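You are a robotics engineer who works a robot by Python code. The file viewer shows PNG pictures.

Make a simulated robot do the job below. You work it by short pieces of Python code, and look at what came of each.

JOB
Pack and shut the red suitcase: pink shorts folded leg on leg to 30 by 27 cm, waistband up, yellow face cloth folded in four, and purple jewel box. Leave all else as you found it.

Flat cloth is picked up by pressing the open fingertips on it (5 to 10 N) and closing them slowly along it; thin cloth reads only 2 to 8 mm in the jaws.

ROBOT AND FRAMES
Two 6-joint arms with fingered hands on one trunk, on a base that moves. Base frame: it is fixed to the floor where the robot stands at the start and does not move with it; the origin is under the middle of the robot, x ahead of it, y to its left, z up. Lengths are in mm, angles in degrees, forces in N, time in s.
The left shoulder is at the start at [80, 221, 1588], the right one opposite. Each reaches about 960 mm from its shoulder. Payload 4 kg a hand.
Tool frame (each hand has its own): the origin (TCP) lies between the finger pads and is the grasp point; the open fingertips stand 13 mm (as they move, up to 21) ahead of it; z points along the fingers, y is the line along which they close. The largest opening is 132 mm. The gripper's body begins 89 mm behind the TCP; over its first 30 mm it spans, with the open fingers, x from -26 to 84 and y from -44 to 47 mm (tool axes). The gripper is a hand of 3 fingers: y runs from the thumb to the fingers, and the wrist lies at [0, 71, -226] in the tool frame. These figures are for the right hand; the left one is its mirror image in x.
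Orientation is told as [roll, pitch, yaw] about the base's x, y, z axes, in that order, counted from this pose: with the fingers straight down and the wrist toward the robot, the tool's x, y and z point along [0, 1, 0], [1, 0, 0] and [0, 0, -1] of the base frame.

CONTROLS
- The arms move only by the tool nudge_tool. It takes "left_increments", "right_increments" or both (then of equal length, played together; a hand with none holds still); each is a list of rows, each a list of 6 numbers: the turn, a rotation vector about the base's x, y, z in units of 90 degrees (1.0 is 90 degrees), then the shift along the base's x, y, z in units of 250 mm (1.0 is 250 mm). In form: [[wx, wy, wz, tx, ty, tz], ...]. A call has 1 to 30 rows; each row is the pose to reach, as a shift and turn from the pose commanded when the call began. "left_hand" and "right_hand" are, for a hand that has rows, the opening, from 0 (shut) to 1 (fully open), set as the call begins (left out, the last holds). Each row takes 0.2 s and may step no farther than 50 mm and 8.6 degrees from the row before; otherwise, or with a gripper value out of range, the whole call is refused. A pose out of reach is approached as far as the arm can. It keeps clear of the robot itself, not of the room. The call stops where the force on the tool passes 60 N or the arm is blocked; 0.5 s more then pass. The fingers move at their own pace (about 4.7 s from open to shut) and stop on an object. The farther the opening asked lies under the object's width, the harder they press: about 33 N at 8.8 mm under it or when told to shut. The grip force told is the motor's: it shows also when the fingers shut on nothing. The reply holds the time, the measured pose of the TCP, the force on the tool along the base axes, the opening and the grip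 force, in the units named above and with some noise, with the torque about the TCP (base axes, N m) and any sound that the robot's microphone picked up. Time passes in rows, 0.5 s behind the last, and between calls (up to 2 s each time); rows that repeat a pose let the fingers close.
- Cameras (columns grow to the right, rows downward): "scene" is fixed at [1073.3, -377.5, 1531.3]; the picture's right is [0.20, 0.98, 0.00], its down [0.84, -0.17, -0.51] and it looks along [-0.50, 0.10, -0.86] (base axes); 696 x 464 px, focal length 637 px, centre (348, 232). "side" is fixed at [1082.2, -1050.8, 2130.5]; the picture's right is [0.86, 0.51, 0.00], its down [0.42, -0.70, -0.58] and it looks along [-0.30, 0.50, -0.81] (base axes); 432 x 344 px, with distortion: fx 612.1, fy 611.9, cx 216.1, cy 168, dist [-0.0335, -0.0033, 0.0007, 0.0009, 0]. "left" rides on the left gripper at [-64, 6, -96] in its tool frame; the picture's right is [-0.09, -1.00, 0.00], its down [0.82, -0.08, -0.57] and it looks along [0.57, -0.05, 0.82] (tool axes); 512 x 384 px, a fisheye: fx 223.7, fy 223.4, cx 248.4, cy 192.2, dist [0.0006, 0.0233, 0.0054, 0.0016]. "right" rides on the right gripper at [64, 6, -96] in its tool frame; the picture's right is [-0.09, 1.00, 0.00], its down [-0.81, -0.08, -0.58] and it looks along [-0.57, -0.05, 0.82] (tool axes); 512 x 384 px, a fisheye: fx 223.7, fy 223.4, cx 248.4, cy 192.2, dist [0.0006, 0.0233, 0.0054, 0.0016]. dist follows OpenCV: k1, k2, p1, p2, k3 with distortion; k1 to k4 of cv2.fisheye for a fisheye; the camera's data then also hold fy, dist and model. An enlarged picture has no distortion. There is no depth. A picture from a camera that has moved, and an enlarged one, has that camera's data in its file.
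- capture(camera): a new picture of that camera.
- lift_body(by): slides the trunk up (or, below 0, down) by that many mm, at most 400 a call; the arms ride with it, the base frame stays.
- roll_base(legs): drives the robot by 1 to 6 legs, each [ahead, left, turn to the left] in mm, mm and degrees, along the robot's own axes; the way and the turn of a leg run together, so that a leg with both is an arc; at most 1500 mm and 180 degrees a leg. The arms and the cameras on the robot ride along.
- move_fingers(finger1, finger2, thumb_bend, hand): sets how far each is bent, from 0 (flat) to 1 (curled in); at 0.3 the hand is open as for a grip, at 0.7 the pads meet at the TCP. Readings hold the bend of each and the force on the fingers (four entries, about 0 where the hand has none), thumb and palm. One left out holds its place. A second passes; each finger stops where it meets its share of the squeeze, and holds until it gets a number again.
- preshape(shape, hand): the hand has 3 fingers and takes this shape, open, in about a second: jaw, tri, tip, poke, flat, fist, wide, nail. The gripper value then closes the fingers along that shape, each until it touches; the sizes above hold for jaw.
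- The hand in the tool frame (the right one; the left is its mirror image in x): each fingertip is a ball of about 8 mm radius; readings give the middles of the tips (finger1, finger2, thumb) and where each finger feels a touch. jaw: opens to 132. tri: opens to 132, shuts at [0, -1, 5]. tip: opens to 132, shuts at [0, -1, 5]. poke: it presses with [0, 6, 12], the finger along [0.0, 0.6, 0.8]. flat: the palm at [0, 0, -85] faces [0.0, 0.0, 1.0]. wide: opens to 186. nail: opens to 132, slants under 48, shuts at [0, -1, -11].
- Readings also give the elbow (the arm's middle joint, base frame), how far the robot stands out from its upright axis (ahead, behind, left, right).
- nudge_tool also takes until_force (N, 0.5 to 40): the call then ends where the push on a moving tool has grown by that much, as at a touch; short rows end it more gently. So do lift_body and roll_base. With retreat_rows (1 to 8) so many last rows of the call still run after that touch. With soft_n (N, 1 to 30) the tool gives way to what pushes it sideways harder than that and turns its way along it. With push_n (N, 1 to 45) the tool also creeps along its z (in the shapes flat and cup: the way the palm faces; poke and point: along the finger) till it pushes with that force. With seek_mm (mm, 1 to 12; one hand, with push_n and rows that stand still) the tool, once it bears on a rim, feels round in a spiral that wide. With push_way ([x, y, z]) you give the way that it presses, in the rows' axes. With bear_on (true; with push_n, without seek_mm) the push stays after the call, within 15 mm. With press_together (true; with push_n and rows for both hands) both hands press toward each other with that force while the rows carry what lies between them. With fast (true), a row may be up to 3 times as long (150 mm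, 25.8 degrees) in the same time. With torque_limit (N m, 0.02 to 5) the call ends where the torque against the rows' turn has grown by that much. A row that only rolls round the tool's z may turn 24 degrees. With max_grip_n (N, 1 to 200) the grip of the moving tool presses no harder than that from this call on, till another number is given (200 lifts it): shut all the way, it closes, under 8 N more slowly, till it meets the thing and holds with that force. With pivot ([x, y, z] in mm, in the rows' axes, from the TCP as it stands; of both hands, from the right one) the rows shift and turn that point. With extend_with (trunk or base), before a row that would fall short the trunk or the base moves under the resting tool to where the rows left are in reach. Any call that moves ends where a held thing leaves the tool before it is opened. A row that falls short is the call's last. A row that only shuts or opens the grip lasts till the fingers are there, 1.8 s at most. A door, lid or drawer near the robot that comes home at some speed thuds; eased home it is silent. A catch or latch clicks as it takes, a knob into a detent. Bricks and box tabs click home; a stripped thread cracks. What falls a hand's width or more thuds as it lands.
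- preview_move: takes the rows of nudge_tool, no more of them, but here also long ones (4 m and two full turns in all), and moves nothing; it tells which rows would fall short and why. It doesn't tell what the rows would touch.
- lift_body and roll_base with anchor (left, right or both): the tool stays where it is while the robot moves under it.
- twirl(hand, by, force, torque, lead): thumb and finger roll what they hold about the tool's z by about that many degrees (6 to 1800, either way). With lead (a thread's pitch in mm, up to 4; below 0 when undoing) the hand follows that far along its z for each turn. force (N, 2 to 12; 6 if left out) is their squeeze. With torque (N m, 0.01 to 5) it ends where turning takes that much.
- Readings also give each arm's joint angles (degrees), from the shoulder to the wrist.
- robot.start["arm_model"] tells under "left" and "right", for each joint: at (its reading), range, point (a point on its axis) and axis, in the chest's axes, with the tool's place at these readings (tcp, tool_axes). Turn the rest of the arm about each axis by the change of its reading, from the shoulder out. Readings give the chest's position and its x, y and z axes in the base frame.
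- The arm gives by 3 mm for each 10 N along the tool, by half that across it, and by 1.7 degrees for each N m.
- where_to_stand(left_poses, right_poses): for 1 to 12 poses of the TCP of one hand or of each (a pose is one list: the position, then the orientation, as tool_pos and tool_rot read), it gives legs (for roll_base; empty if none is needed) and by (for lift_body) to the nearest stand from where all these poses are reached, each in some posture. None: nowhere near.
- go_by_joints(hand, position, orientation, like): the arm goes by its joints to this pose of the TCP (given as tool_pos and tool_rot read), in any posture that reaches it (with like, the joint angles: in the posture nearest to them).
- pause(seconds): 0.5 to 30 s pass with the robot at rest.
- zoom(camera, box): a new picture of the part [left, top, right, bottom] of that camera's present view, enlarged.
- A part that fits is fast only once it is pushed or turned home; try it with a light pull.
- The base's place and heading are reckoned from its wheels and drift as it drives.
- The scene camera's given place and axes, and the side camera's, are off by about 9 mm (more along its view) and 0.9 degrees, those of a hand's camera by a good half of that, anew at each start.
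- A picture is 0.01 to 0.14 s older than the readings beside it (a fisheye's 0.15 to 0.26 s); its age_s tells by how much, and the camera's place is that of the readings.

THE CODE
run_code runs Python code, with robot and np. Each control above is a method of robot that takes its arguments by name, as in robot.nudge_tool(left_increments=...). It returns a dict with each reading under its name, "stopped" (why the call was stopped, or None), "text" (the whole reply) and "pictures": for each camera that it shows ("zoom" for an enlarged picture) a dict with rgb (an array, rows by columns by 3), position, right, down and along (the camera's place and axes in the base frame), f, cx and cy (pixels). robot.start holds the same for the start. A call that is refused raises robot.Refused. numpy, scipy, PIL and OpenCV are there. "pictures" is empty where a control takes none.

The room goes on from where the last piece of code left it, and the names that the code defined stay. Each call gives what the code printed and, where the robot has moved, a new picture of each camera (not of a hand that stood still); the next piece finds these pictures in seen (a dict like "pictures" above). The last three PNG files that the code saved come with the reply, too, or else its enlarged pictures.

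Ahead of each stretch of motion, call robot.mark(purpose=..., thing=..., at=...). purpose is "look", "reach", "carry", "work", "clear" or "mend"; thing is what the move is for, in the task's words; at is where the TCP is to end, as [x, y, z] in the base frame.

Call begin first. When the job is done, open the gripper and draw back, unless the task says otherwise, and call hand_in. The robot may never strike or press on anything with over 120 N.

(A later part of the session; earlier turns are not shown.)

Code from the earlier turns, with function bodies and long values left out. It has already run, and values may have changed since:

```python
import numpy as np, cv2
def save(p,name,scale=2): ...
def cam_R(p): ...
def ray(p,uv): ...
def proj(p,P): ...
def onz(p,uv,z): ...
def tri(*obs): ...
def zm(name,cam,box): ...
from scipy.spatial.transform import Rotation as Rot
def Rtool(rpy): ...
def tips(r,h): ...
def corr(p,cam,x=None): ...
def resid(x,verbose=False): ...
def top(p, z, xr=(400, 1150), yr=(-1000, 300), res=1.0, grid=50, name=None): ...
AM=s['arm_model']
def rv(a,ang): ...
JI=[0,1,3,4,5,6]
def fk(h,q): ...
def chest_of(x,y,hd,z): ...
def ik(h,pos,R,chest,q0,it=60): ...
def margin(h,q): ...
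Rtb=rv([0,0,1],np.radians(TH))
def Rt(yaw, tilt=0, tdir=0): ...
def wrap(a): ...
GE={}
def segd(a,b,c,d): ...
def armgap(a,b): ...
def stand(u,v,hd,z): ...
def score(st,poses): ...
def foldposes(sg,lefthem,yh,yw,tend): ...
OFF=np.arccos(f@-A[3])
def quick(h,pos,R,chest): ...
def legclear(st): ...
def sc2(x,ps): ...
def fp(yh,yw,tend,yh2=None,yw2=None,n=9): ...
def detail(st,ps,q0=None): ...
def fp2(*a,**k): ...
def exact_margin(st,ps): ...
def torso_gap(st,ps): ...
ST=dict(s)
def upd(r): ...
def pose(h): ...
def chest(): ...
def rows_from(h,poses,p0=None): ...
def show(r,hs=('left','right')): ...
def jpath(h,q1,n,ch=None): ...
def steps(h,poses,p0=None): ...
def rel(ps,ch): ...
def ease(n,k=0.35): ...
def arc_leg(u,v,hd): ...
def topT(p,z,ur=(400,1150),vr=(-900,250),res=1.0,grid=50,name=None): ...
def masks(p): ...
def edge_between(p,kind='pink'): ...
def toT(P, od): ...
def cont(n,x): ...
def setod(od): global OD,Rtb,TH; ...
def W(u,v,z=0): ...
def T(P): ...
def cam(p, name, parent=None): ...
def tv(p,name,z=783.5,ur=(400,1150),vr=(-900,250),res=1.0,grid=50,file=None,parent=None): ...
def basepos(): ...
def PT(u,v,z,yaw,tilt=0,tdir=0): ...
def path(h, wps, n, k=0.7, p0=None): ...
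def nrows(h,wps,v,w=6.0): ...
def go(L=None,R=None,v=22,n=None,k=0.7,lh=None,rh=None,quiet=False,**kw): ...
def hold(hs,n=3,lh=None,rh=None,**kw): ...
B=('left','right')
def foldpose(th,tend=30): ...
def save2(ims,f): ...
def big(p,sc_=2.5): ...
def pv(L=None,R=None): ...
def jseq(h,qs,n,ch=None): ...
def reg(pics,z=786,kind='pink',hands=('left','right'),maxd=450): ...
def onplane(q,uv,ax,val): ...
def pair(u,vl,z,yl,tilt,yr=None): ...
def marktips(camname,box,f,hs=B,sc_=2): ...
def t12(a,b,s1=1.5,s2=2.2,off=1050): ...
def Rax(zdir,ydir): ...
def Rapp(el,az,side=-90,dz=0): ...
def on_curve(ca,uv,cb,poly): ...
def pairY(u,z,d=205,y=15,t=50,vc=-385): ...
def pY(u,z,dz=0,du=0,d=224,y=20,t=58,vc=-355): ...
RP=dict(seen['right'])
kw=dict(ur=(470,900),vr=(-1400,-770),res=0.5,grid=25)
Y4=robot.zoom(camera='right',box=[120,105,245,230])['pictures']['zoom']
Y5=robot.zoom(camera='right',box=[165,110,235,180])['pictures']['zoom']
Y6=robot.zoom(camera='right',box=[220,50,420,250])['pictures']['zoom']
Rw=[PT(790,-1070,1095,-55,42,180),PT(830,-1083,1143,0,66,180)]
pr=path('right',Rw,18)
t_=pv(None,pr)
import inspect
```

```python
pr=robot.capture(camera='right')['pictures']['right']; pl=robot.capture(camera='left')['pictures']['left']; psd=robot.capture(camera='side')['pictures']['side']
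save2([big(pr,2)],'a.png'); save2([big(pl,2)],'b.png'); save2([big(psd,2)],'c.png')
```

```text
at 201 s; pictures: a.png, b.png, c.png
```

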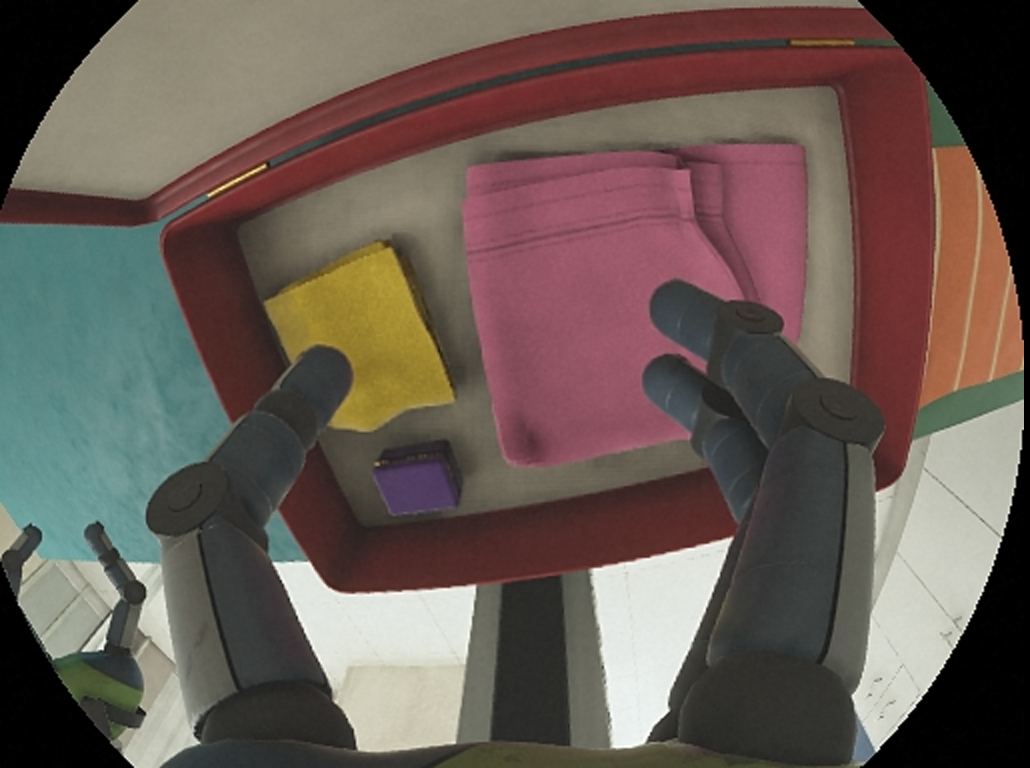

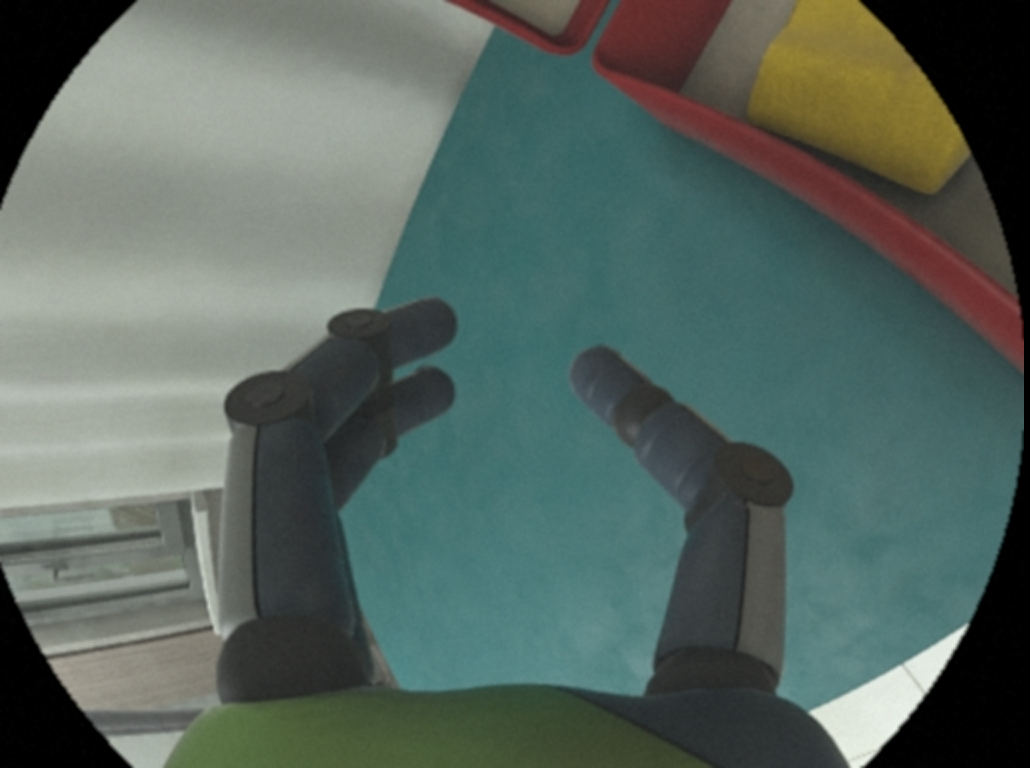

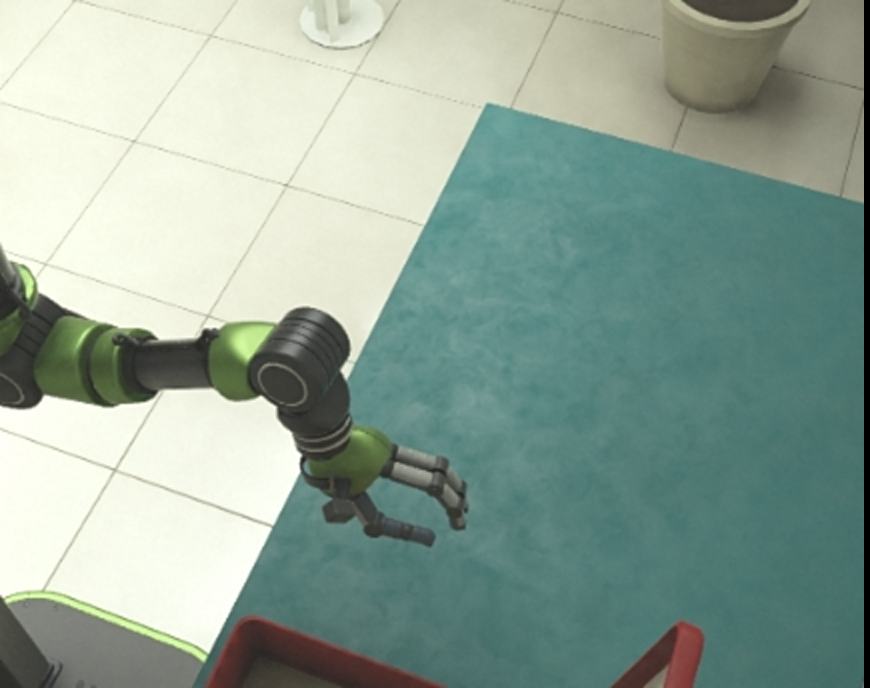

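```python
Rw=[PT(790,-1070,1095,-55,42,180),PT(830,-1083,1143,0,66,180)]
P_=path('right',Rw,19); print(steps('right',P_)); t_=pv(R=P_); print(t_)
if t_.startswith('every row'):
    robot.mark(purpose='reach',thing='red suitcase',at=[float(a) for a in W(830,-1083,1280)])
    r=go(R=Rw,n=19,rh=0.25)
    pA=robot.capture(camera='right')['pictures']['right']; cA=cam(pA,'right')
    if r['stopped'] is None:
        r=upd(robot.lift_body(by=137)); show(r)
    pB=robot.capture(camera='right')['pictures']['right']; cB=cam(pB,'right')
    save2([big(pA,2)],'a.png'); save2([big(pB,2)],'b.png')
```

```text
(np.float64(11.0), np.float64(8.0))
every row is in reach
t 205.3 stopped: None | base [289.8, -873.1, 8.8] chest z 1450.5
  right T [  830.5 -1083.3  1143.5] rot [-0.2, -65.9, 9.6] F [1.0, -0.6, -0.7] open 33.7 grip 0.0 ff [0.1, 0.1, 0.0, 0.1, 0.0, 0.0] tips [[12.5, 24.1, 4.8], [-12.7, 23.9, 4.7], [0.2, -26.5, 3.6]] q [-6.5, 18.2, 0.0, 112.7, -2.7, -104.9, 4.6]
t 207.7 stopped: None | base [289.8, -873.1, 8.8] chest z 1587.1
  left T [ 680.4 -689.3 1135.9] rot [-25.9, -50.2, 41.3] F [1.6, -0.1, 0.7] open 32.8 grip 0.0 ff [0.0, 0.0, 0.0, 0.0, 0.0, 0.2] tips [[-11.9, 23.7, 4.8], [12.0, 23.8, 5.2], [0.5, -25.4, 4.2]] q [4.8, -7.7, 0.0, 122.8, 14.2, -99.1, 13.2]
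  right T [  830.6 -1083.1  1279.1] rot [-0.2, -65.9, 9.6] F [1.2, -1.2, -0.9] open 33.7 grip 0.0 ff [0.1, 0.1, 0.0, 0.1, 0.0, 0.1] tips [[12.5, 24.1, 4.8], [-12.7, 23.9, 4.7], [0.2, -26.5, 3.6]] q [-6.5, 18.1, 0.0, 112.7, -2.8, -104.8, 4.7]
at 208 s; pictures: scene, right, left, side, a.png, b.png
```

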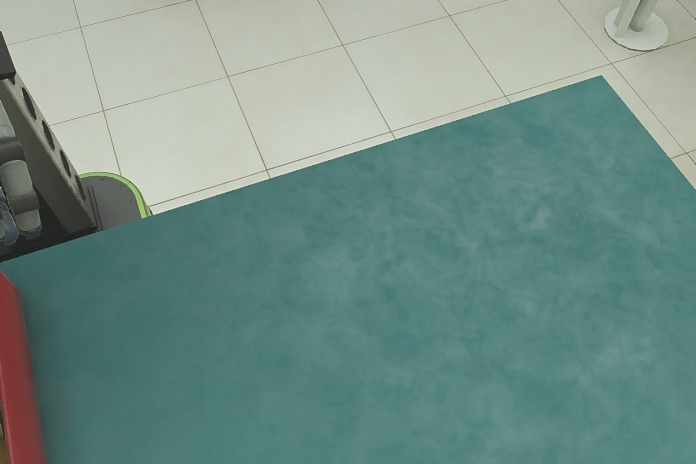

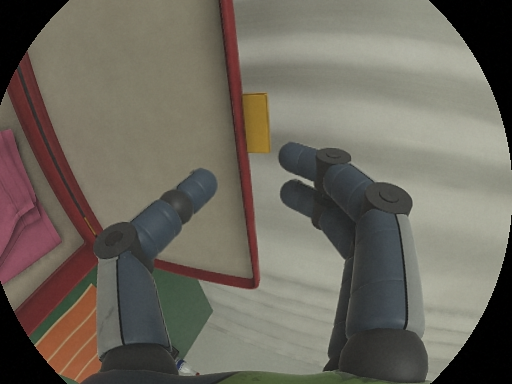

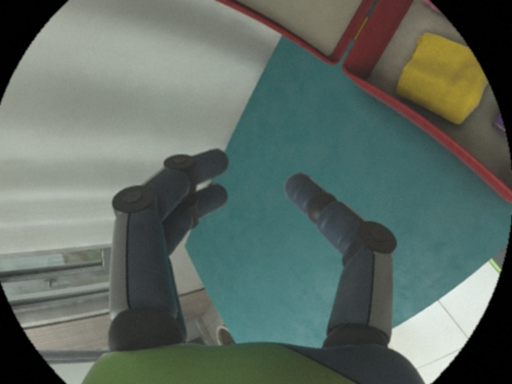

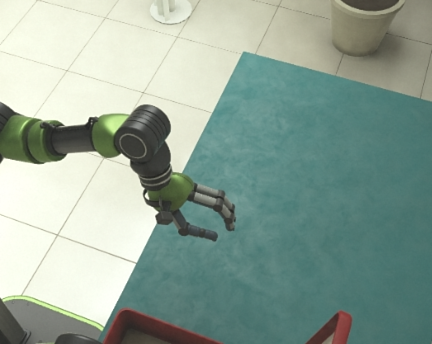

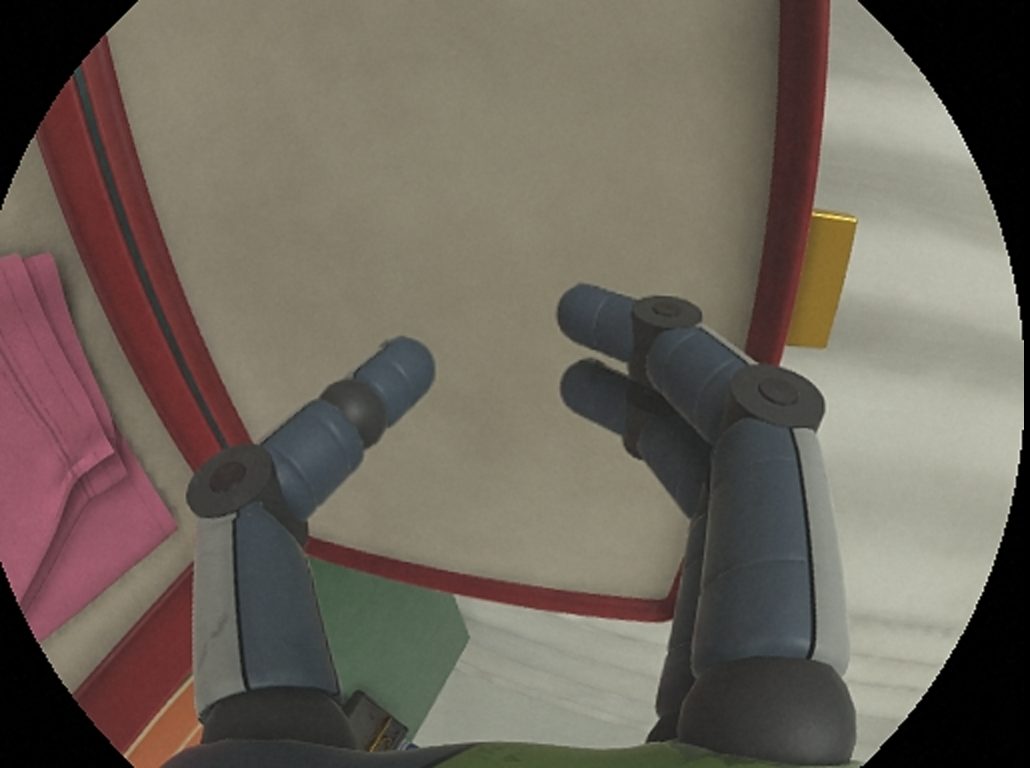

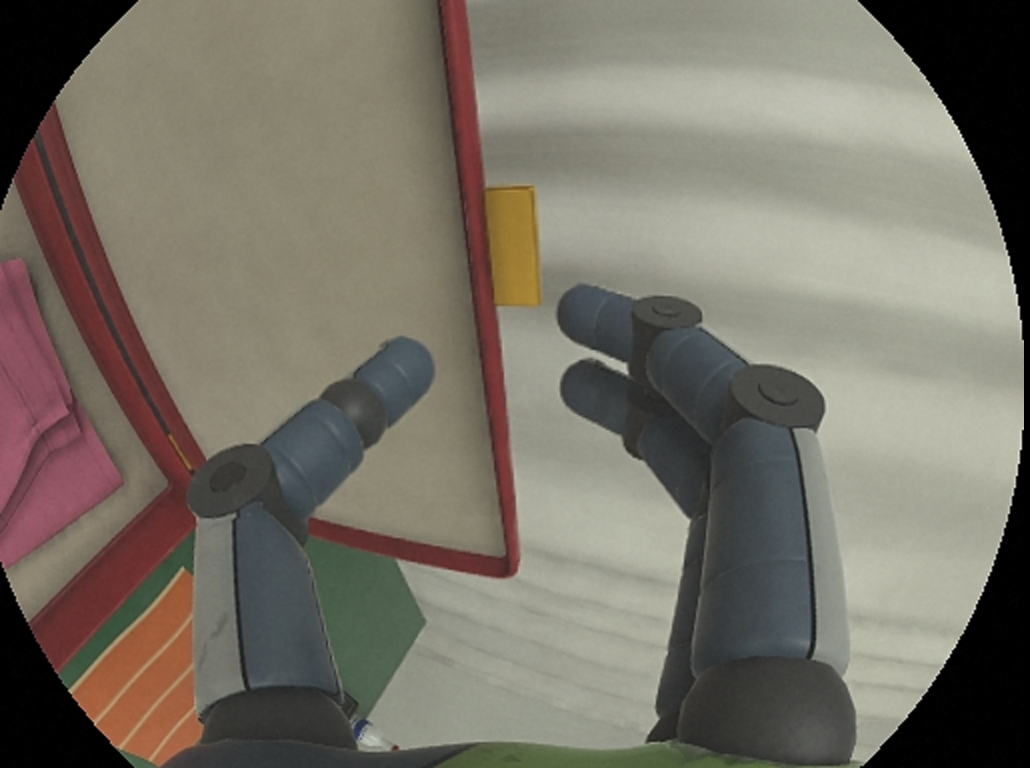

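```python
obs={'tipL':((857,218),(534,186)),'tipR':((825,348),(541,305)),'baseL':((813,213),(485,188)),'baseR':((786,346),(496,305)),'lidRcorner':((670,620),(514,576))}
for k,(a,b) in obs.items():
    print(k,tri((cA,[(a[0]+.5)/2-.5,(a[1]+.5)/2-.5]),(cB,[(b[0]+.5)/2-.5,(b[1]+.5)/2-.5])))
z=robot.zoom(camera='right',box=[205,75,305,170])['pictures']['zoom']; print(z['rgb'].shape)
cz=cam(z,'right',pB)
save2([big(z,2)],'a.png')
a_=np.asarray(pA['rgb'])[90:190,370:450]; save2([cv2.resize(a_.astype(np.uint8),None,fx=8,fy=8,interpolation=cv2.INTER_CUBIC)],'b.png')
print(cA['position'],cB['position'])
```

```text
tipL (array([  928.2, -1054. ,  1252.3]), [0.5, 0.5])
tipR (array([  927.5, -1112.5,  1252.6]), [0.2, 0.2])
baseL (array([  921.2, -1053.8,  1231.9]), [0.2, 0.2])
baseR (array([  919.7, -1111.2,  1232.2]), [0.2, 0.2])
lidRcorner (array([  915.8, -1359. ,  1225.2]), [0.4, 0.4])
(512, 512, 3)
[  742.04320356 -1019.72576042  1186.67232565] [  742.28860052 -1019.46021372  1322.27175265]
at 208 s; pictures: a.png, b.png
```

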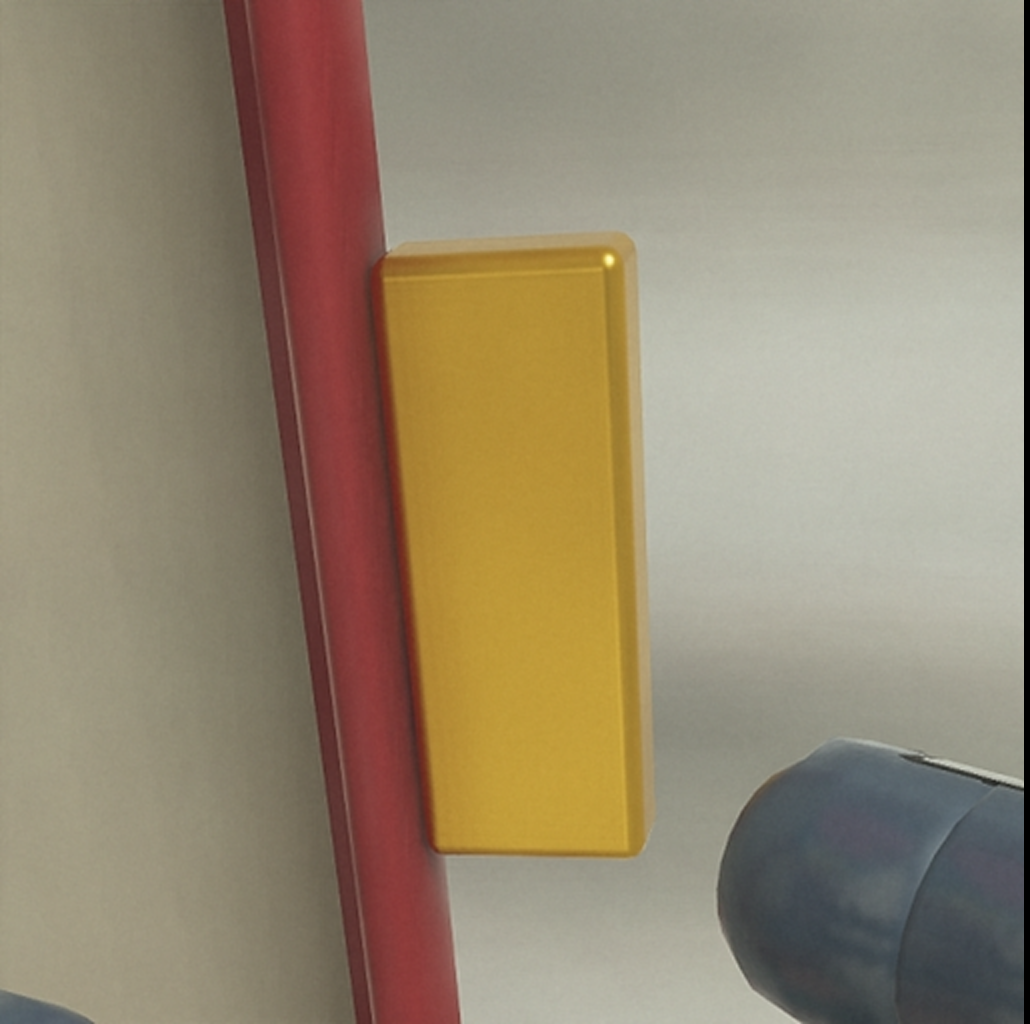

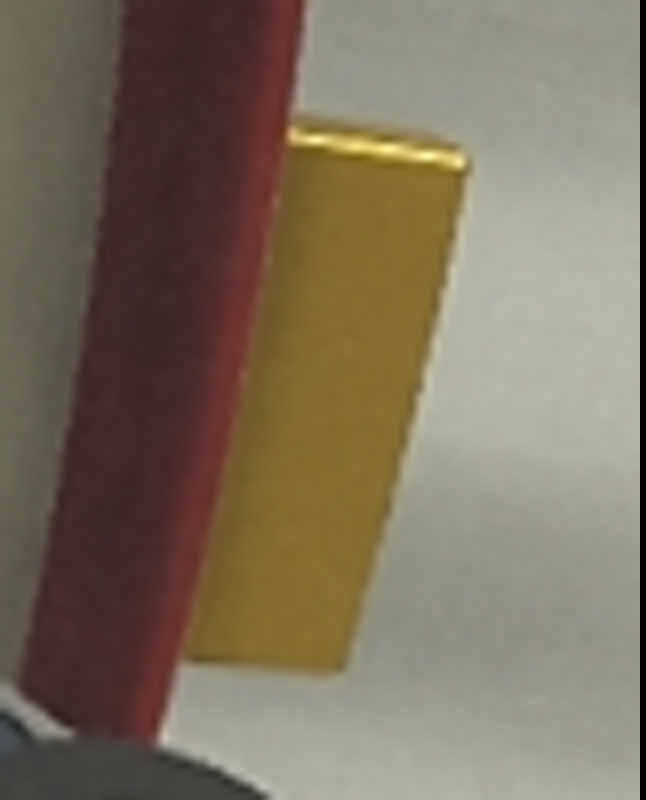

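```python
cr=cam(pr,'right'); 
h2=lambda a:[(a[0]+.5)/2-.5,(a[1]+.5)/2-.5]
print('tipL',tri((cA,[427.6,110.1]),(cz,h2((617,255)))))
print('tipR',tri((cA,[412.6,173.3]),(cz,h2((637,853)))))
pl2=robot.capture(camera='left')['pictures']['left']; cl2=cam(pl2,'left'); cl1=cam(pl,'left')
print('hingeR',tri((cr,h2((790,42))),(cB,h2((170,436)))),tri((cr,h2((853,43))),(cB,h2((192,470)))))
zl=robot.zoom(camera='left',box=[300,0,400,100])['pictures']['zoom']; czl=cam(zl,'left',pl2)
zr=robot.zoom(camera='right',box=[50,190,130,270])['pictures']['zoom']; czr=cam(zr,'right',pB)
zc=robot.zoom(camera='right',box=[220,250,290,320])['pictures']['zoom']; czc=cam(zc,'right',pB)
save2([big(zl,2)],'a.png'); save2([big(zr,2)],'b.png'); save2([big(zc,2)],'c.png')
```

```text
tipL (array([  928. , -1055.1,  1251.9]), [0.4, 0.4])
tipR (array([  926. , -1112. ,  1252.3]), [0.8, 0.8])
hingeR (array([  849.5, -1245.9,   884.5]), [2.7, 2.7]) (array([  850.4, -1298.4,   879.5]), [1.9, 1.9])
at 208 s; pictures: a.png, b.png, c.png
```

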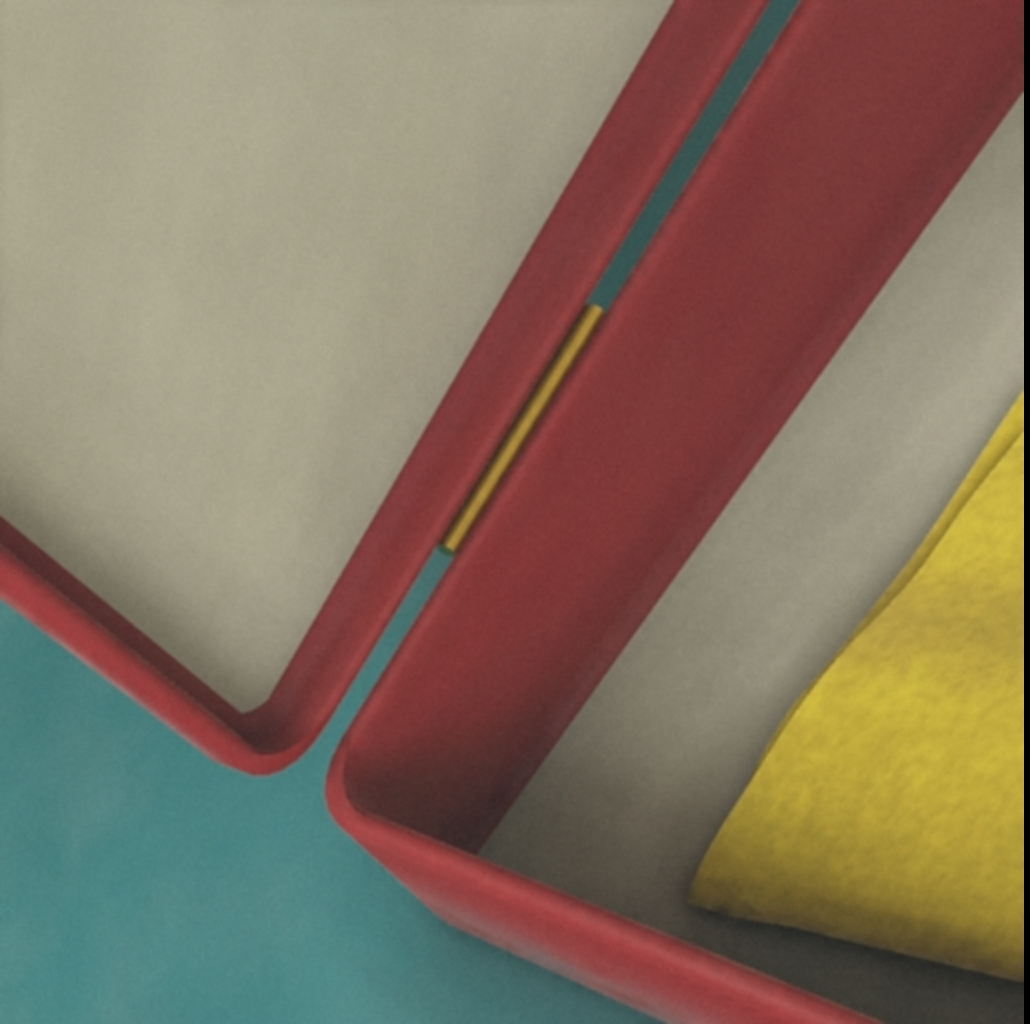

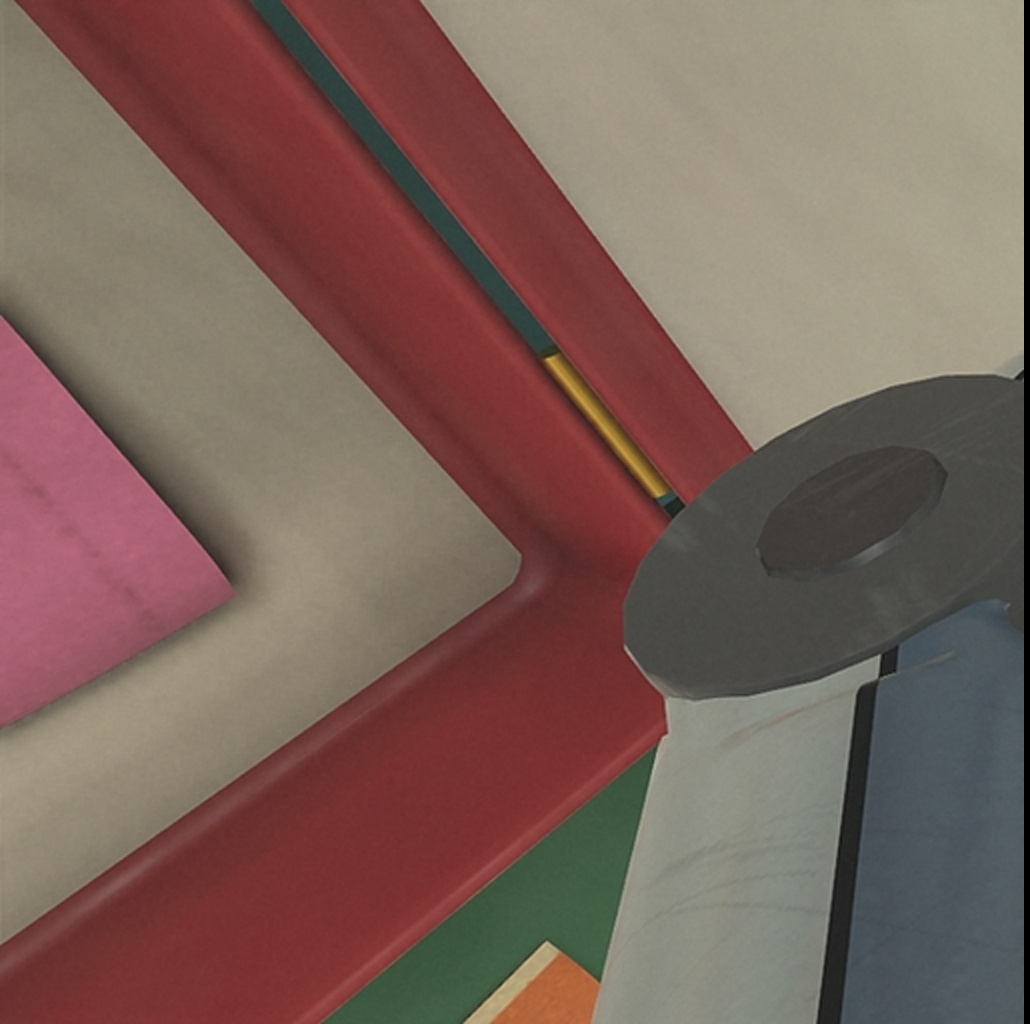

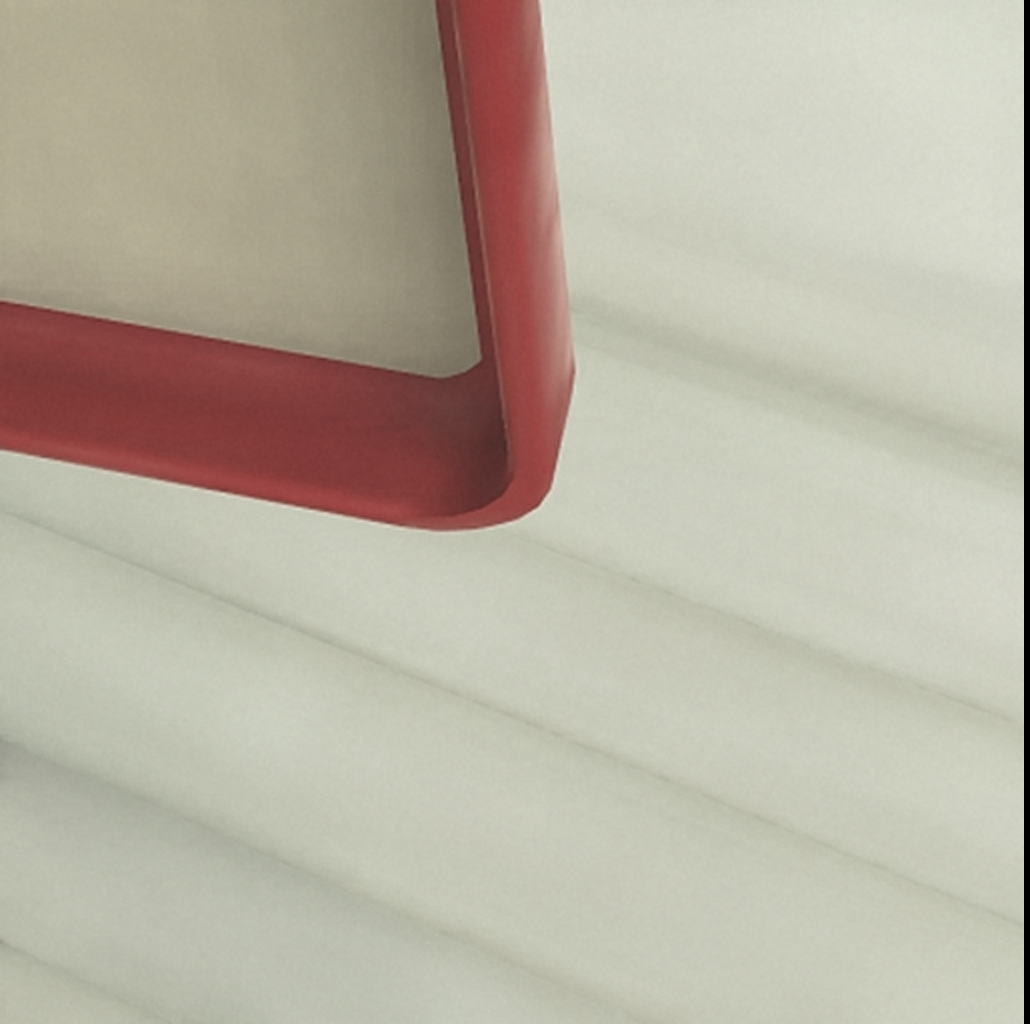

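```python
print('hingeR',tri((cr,h2((790,42))),(czr,h2((551,354)))),tri((cr,h2((853,43))),(czr,h2((663,497)))))
print('hingeL',tri((cr,h2((208,195))),(czl,h2((447,550)))),tri((cr,h2((268,166))),(czl,h2((596,306)))))
# line triangulation in the (u,z) plane: each ray projected on that plane
def uz(obs):
    A=np.zeros((2,2));b=np.zeros(2);L=[]
    for c,uv in obs:
        d=ray(c,uv)[0][[0,2]];d/=np.linalg.norm(d);o=np.array(c['position'])[[0,2]];M=np.eye(2)-np.outer(d,d);A+=M;b+=M@o;L.append((M,o))
    X=np.linalg.solve(A,b); return X.round(1),[round(float(np.linalg.norm(M@(X-o))),1) for M,o in L]
print('hinge uz',uz([(cr,h2((820,42))),(cr,h2((238,180))),(czr,h2((607,425))),(czl,h2((521,428)))]))
a8=lambda x,y:[370+(x+.5)/8-.5,90+(y+.5)/8-.5]
print('lid rim outer/top edge', uz([(cA,a8(240,400)),(cz,h2((350,540)))]))
print('lid inner back corner', uz([(cA,a8(80,400)),(cz,h2((288,540)))]))
for nm,px in (('tab front base',(410,550)),('tab front tip',(622,550)),('tab back tip',(645,550)),('lid silhouette',(388,240)),('lid silhouette2',(445,870)),('rim inner edge',(318,540))):
    d=ray(cz,h2(px))[0]; o=np.array(cz['position']); print(nm,[ (round(u_),round(float(o[2]+(u_-o[0])/d[0]*d[2]),1)) for u_ in (915,920,925,930,935,940,945)])
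print('tab width', [onplane(cz,h2(p_),np.array([928,0,1252]),np.array([.98,0,-.17])) for p_ in((615,250),(637,856),(378,262),(435,853))] if 'onplane' in globals() else '')
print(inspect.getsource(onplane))
```

```text
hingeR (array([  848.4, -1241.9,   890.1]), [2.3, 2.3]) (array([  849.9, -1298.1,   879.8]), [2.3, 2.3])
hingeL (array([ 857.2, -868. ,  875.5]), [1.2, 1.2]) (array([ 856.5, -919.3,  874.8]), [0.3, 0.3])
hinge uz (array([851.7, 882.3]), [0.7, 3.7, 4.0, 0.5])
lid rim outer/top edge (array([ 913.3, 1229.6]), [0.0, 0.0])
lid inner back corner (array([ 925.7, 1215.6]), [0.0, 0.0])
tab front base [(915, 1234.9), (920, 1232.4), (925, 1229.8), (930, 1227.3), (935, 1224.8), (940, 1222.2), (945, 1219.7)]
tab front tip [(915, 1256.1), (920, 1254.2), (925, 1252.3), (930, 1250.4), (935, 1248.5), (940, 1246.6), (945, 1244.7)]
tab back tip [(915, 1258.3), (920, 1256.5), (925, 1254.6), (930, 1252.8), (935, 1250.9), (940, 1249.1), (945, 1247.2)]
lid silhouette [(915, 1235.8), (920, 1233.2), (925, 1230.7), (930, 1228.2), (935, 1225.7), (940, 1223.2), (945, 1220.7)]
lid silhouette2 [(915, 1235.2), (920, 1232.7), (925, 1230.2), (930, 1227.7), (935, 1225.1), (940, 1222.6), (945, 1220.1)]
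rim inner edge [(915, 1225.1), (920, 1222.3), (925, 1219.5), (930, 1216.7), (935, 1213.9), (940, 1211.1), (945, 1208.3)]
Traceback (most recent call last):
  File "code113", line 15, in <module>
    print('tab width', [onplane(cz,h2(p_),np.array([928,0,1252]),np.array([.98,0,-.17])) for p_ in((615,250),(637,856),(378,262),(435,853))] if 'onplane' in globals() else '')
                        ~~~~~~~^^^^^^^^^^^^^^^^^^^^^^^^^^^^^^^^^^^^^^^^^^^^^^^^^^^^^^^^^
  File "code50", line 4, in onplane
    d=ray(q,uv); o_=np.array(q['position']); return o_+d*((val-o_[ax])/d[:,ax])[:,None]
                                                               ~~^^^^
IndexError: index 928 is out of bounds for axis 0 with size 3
at 208 s; pictures: none, as the robot has not moved
```

```python
print(AM['right']['range'],JI); print(GE['right'],OFF)
HG=np.array([853.,878.])
def lidpt(th,r,n):
    a=np.radians(th); er=np.array([-np.cos(a),np.sin(a)]); en=np.array([np.sin(a),np.cos(a)]); return HG+r*er+n*en
print(lidpt(100,372,9),lidpt(0,372,9))
bp=basepos()
for yaw in (0,180):
  for bu in (139,60,0,-60,-120):
    ch=stand(bu,bp[1],bp[2],1587); line='yaw %d bu %d: '%(yaw,bu)
    for th in (100,85,70,50,30,15,0):
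        u_,z_=lidpt(th,374,9); ok=[]
        for tl in range(-10,101,2):
            p,R=PT(u_,-1083,z_,yaw,tl,180); re,wp,az,a=quick('right',p,R,ch)
            if re>5 and wp<113: ok.append(tl)
        line+=' %d:%s'%(th,(min(ok),max(ok)) if ok else None)
    print(line)
# finger geometry in the tool frame from the last picture
p0,R0=pose('right')
for nm,px,x_ in (('th tip',(407,365),0),('th dip',(350,412),0),('th pip',(230,480),11),('f tip',(585,312),12),('f dip',(667,312),21),('f pip',(778,393),23)):
    d=ray(cB,h2(px))[0]@Rtb.T; o=W(*cB['position']); dl=R0.T@d; ol=R0.T@(o-p0); print(nm,(ol+dl*(x_-ol[0])/dl[0]).round(1))
```

```text
[[-107.0, 107.0], [-66.0, 124.0], [0.0, 0.0], [2.0, 147.0], [-164.0, 164.0], [-115.0, 115.0], [-172.0, 172.0]] [0, 1, 3, 4, 5, 6]
{'w': array([ 3.2500000e-02,  7.0711150e+01, -2.2559944e+02]), 'a7': array([-7.4590000e-05,  6.4276604e-01, -7.6610458e-01]), 'sh': array([  75.3, -219.1,    0.6]), 'l1': np.float64(376.9156669601305), 'l2': np.float64(344.09802382460725)} 0.11073586762131149
[ 926.46039187 1242.78565052] [481. 887.]
yaw 0 bu 139:  100:(44, 100) 85:(56, 100) 70:(58, 100) 50:(52, 100) 30:(38, 100) 15:(24, 100) 0:(8, 100)
yaw 0 bu 60:  100:(40, 100) 85:(48, 100) 70:(54, 100) 50:(52, 100) 30:(38, 100) 15:(26, 100) 0:(8, 100)
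yaw 0 bu 0:  100:(60, 100) 85:(30, 100) 70:(50, 100) 50:(50, 100) 30:(38, 100) 15:(24, 100) 0:(-10, 100)
yaw 0 bu -60:  100:None 85:(46, 100) 70:(38, 100) 50:(46, 100) 30:(36, 100) 15:(22, 100) 0:(2, 100)
yaw 0 bu -120:  100:None 85:(70, 100) 70:(38, 100) 50:(38, 100) 30:(32, 100) 15:(2, 100) 0:(14, 94)
yaw 180 bu 139:  100:(-10, 100) 85:(-10, 100) 70:(-10, 100) 50:(-10, 100) 30:(-10, 100) 15:(-10, 96) 0:(-10, 74)
yaw 180 bu 60:  100:(6, 92) 85:(-10, 100) 70:(-10, 100) 50:(-10, 100) 30:(-10, 100) 15:(-10, 96) 0:(-10, 72)
yaw 180 bu 0:  100:(26, 76) 85:(-4, 100) 70:(-10, 100) 50:(-10, 100) 30:(-10, 100) 15:(-10, 92) 0:(-10, 70)
yaw 180 bu -60:  100:None 85:(12, 88) 70:(-10, 100) 50:(-10, 100) 30:(-10, 100) 15:(-10, 88) 0:(-10, 66)
yaw 180 bu -120:  100:None 85:(36, 68) 70:(2, 94) 50:(-10, 100) 30:(-10, 96) 15:(-10, 82) 0:(-10, 60)
th tip [ -0.  -28.2   5.3]
th dip [ -0.  -39.7 -14.5]
th pip [ 11.  -53.1 -48.2]
f tip [12.  21.   5.1]
f dip [ 21.   35.8 -14.9]
f pip [ 23.   44.3 -48.2]
at 208 s; pictures: none, as the robot has not moved
```

```python
def Rlid(tilt,tw=0,sd=0):
    # thumb on the lid's outer side; tilt toward the robot; tw twist about tool z, sd lean about the pinch axis
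    R=Rt(180,tilt,180); return R@Rot.from_euler('y',sd,degrees=True).as_matrix()@Rot.from_euler('z',tw,degrees=True).as_matrix()
def arcq(bp,tw,sd,q7,tl=lambda th:np.interp(th,[0,40,100],[62,42,-4]),vv=-1083,pr_=True):
    ch=stand(bp[0],bp[1],bp[2],1587); q=np.array([-6,30,0,50,0,-50,q7],float); out=[]
    for th in (100,85,70,55,40,25,12,0):
        u_,z_=lidpt(th,374,9); s_=sd(th) if callable(sd) else sd; q,e,_=ik('right',W(u_,vv,z_),Rlid(tl(th),tw,s_),ch,q,150); out.append((th,round(e),q[JI].round().astype(int).tolist()))
    return out
for tw,sd in ((0,0),(10,0),(-10,0),(0,15),(0,-15)):
    for q7 in (170,-170):
        print('tw',tw,'sd',sd,'q7',q7); print('   ',arcq(bp,tw,sd,q7))
```

```text
tw 0 sd 0 q7 170
    [(100, 180, [-5, 74, 9, -2, -104, 172]), (85, 67, [-6, 74, 9, -2, -100, 172]), (70, 862, [-21, 124, 2, -72, -71, 172]), (55, 887, [-27, 124, 2, -79, -79, 172]), (40, 950, [-34, 124, 2, -84, -83, 172]), (25, 1026, [-39, 124, 2, -84, -83, 172]), (12, 1097, [-44, 124, 2, -87, -86, 172]), (0, 1177, [-47, 124, 2, -85, -82, 172])]
tw 0 sd 0 q7 -170
    [(100, 194, [-5, 74, 9, -1, -104, -172]), (85, 91, [-6, 74, 9, -2, -100, -172]), (70, 74, [-7, 48, 62, 164, 115, -4]), (55, 66, [-9, 26, 96, 164, 115, -3]), (40, 54, [-11, 6, 115, 164, 105, 0]), (25, 43, [-14, -10, 118, 164, 85, 5]), (12, 17, [-17, -19, 112, 164, 65, 12]), (0, 0, [-20, -22, 99, 159, 46, 23])]
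tw 10 sd 0 q7 170
    [(100, 187, [-6, 74, 9, -7, -104, 172]), (85, 89, [-7, 74, 9, -8, -100, 172]), (70, 824, [-21, 124, 2, -70, -75, 172]), (55, 868, [-26, 124, 2, -78, -80, 172]), (40, 930, [-32, 124, 2, -83, -84, 172]), (25, 1018, [-38, 124, 2, -85, -84, 172]), (12, 1087, [-42, 124, 2, -84, -86, 172]), (0, 1166, [-45, 124, 2, -88, -87, 172])]
tw 10 sd 0 q7 -170
    [(100, 184, [-6, 74, 10, -6, -104, -172]), (85, 68, [-7, 74, 10, -8, -100, -172]), (70, 56, [-8, 48, 60, -10, -115, 172]), (55, 62, [-10, 26, 95, -13, -115, 172]), (40, 86, [-13, 7, 113, -14, -105, 172]), (25, 127, [-16, -9, 116, -17, -87, 172]), (12, 180, [-20, -17, 110, -21, -69, 172]), (0, 252, [-24, -18, 98, -30, -54, 172])]
tw -10 sd 0 q7 170
    [(100, 180, [-4, 74, 10, 4, -104, 168]), (85, 65, [-5, 74, 10, 4, -101, 169]), (70, 75, [-6, 48, 61, -164, 115, -9]), (55, 85, [-7, 26, 96, -164, 115, -8]), (40, 98, [-9, 6, 116, -164, 106, -8]), (25, 117, [-12, -11, 120, -164, 87, -6]), (12, 137, [-14, -20, 115, -164, 66, -2]), (0, 161, [-16, -23, 104, -164, 47, 2])]
tw -10 sd 0 q7 -170
    [(100, 210, [-4, 74, 9, 5, -104, -172]), (85, 124, [-5, 74, 9, 4, -101, -172]), (70, 832, [8, 124, 2, 66, -73, -172]), (55, 889, [12, 124, 2, 76, -78, -172]), (40, 955, [17, 124, 2, 81, -83, -172]), (25, 1055, [20, 124, 2, 85, -83, -172]), (12, 1116, [23, 124, 2, 82, -84, -172]), (0, 1205, [26, 124, 2, 92, -89, -172])]
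tw 0 sd 15 q7 170
    [(100, 174, [-9, 73, 10, -10, -104, 165]), (85, 57, [-10, 73, 10, -12, -99, 169]), (70, 852, [-23, 124, 2, -77, -73, 172]), (55, 868, [-29, 124, 2, -82, -81, 172]), (40, 929, [-35, 124, 2, -85, -83, 172]), (25, 1000, [-41, 124, 2, -85, -85, 172]), (12, 1083, [-45, 124, 2, -87, -85, 172]), (0, 1137, [-48, 124, 2, -85, -88, 172])]
tw 0 sd 15 q7 -170
    [(100, 217, [-8, 74, 9, -8, -104, -172]), (85, 121, [-10, 74, 9, -11, -99, -172]), (70, 0, [-12, 46, 62, -15, -115, 167]), (55, 3, [-15, 25, 95, -18, -115, 169]), (40, 19, [-20, 6, 112, -21, -104, 172]), (25, 78, [-25, -9, 114, -24, -87, 172]), (12, 152, [-29, -15, 106, -31, -71, 172]), (0, 241, [-34, -15, 93, -40, -59, 172])]
tw 0 sd -15 q7 170
    [(100, 194, [-2, 74, 9, 6, -104, 172]), (85, 90, [-2, 74, 9, 7, -100, 172]), (70, 45, [-2, 47, 61, -164, 115, 6]), (55, 47, [-2, 26, 96, -164, 115, 7]), (40, 55, [-2, 6, 115, -164, 105, 5]), (25, 62, [-3, -11, 119, -164, 85, 3]), (12, 62, [-4, -20, 113, -164, 63, 1]), (0, 52, [-4, -23, 101, -164, 42, -2])]
tw 0 sd -15 q7 -170
    [(100, 181, [-1, 74, 9, 7, -104, -172]), (85, 67, [-1, 74, 9, 7, -100, -172]), (70, 852, [11, 124, 2, 74, -73, -172]), (55, 885, [15, 124, 2, 80, -80, -172]), (40, 955, [20, 124, 2, 85, -82, -172]), (25, 1027, [24, 124, 2, 84, -84, -172]), (12, 1118, [27, 124, 2, 88, -84, -172]), (0, 1149, [29, 124, 2, 82, -88, -172])]
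at 208 s; pictures: none, as the robot has not moved
```

```python
print(ST['clock'],basepos()); show(ST,B)
bp=basepos(); ch=stand(bp[0],bp[1],bp[2],1587)
print('chest',ch[0].round(1),ST['chest position'])
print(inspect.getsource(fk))
qn=np.array(ST['right_joint angles']); x,Rx,P_,A_=fk('right',qn); p0,R0=pose('right')
print('fk err',(ch[1]@x+ch[0]-p0).round(1),np.degrees(Rot.from_matrix(ch[1]@Rx@R0.T).magnitude()).round(1))
print('a7 in tool',(Rx.T@A_[-1]).round(3),'wrist in tool',(Rx.T@(P_[-1]-x)).round(1),(Rx.T@(P_[-2]-x)).round(1))
for yaw,tl_ in ((180,-4),(180,19),(0,50)):
    R=Rt(yaw,tl_,180); print(yaw,tl_,'tool axes in table frame',(Rtb.T@R).T.round(2).tolist())
for th,tl_ in ((100,-4),(70,19),(0,62)):
    u_,z_=lidpt(th,374,9); p=W(u_,-1083,z_); R=Rt(180,tl_,180)
    print(th,tl_,'quick',np.round(quick('right',p,R,ch)[:3],1))
    for q7 in (170,-170):
        q,e,_=ik('right',p,R,ch,[-6,30,0,60,0,-50,q7],200); print('   ik',round(e,1),q[JI].round().tolist())
    print('   ',robot.preview_move(right_increments=rows_from('right',[(p,R)]))['text'][:500])
```

```text
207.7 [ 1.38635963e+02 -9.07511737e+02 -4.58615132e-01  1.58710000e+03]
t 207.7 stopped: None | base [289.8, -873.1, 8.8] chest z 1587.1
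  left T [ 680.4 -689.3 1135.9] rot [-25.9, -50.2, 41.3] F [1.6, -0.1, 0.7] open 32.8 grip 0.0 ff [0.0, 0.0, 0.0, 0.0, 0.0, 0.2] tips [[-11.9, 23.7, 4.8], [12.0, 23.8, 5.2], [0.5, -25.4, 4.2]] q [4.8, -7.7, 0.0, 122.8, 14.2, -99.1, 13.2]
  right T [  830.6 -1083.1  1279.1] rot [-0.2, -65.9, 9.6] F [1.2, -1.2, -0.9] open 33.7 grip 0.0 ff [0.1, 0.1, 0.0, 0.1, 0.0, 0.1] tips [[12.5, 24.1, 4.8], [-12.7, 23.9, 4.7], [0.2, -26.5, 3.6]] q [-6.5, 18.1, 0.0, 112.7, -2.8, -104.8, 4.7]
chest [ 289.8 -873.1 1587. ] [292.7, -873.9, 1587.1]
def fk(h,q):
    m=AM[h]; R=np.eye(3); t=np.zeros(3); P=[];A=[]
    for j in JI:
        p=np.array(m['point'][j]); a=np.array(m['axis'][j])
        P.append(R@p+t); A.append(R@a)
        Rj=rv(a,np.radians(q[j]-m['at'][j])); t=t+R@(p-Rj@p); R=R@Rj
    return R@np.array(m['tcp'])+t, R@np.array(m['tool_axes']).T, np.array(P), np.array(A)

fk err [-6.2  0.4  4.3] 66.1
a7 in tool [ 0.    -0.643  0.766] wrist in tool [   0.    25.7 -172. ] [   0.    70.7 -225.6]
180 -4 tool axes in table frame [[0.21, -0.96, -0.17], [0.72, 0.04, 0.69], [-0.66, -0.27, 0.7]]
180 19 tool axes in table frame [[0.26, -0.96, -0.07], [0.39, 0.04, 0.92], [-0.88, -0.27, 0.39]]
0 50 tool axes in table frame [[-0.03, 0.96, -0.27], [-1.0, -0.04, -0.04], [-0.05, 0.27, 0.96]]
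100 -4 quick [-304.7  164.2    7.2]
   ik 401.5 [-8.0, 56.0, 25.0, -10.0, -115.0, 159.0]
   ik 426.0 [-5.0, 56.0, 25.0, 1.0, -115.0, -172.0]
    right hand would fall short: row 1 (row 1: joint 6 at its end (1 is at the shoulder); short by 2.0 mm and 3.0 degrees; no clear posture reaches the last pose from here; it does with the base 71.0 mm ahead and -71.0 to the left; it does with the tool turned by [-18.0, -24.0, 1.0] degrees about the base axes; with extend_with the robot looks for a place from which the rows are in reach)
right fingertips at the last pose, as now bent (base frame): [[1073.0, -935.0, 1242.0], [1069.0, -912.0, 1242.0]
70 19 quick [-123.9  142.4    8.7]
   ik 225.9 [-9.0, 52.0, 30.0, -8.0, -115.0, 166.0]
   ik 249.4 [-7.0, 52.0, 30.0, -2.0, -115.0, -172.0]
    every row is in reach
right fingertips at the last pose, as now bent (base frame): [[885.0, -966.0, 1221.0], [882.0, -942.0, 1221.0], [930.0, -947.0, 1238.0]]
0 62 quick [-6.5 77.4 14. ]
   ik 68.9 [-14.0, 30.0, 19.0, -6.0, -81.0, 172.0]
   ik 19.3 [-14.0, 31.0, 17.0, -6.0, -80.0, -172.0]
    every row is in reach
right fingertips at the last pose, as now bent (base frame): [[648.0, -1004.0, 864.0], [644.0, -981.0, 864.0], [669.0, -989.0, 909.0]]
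at 208 s; pictures: scene, side
```

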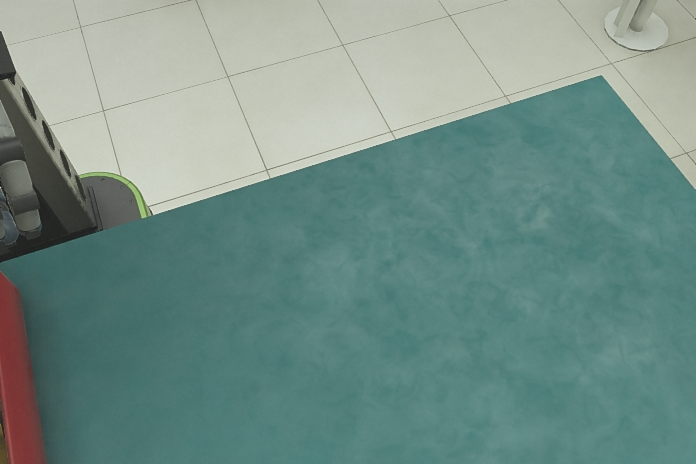

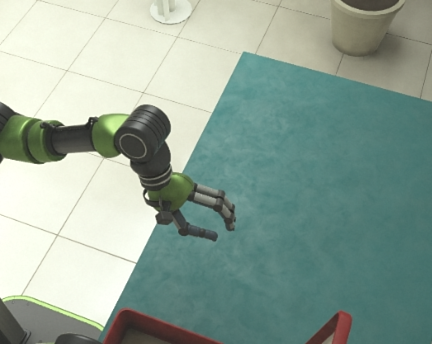

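```python
import types
used=set()
for n_,f in list(globals().items()):
    if isinstance(f,types.FunctionType):
        def names(c):
            s=set(c.co_names)
            for k_ in c.co_consts:
                if isinstance(k_,types.CodeType): s|=names(k_)
            return s
        used|={m for m in names(f.__code__) if m in globals() and not isinstance(globals()[m],(types.FunctionType,types.ModuleType,type))}
print(sorted(used))
```

```text
['AM', 'CORR', 'E', 'GE', 'HG', 'JI', 'OD', 'OFF', 'PIC', 'R0', 'Rtb', 'Rtb0', 'ST', 'TH', 'Z', 'assoc', 'c1', 'c2', 'cams', 'known', 'known2', 'line', 'pts', 'r_', 'robot', 'x']
at 208 s; pictures: none, as the robot has not moved
```

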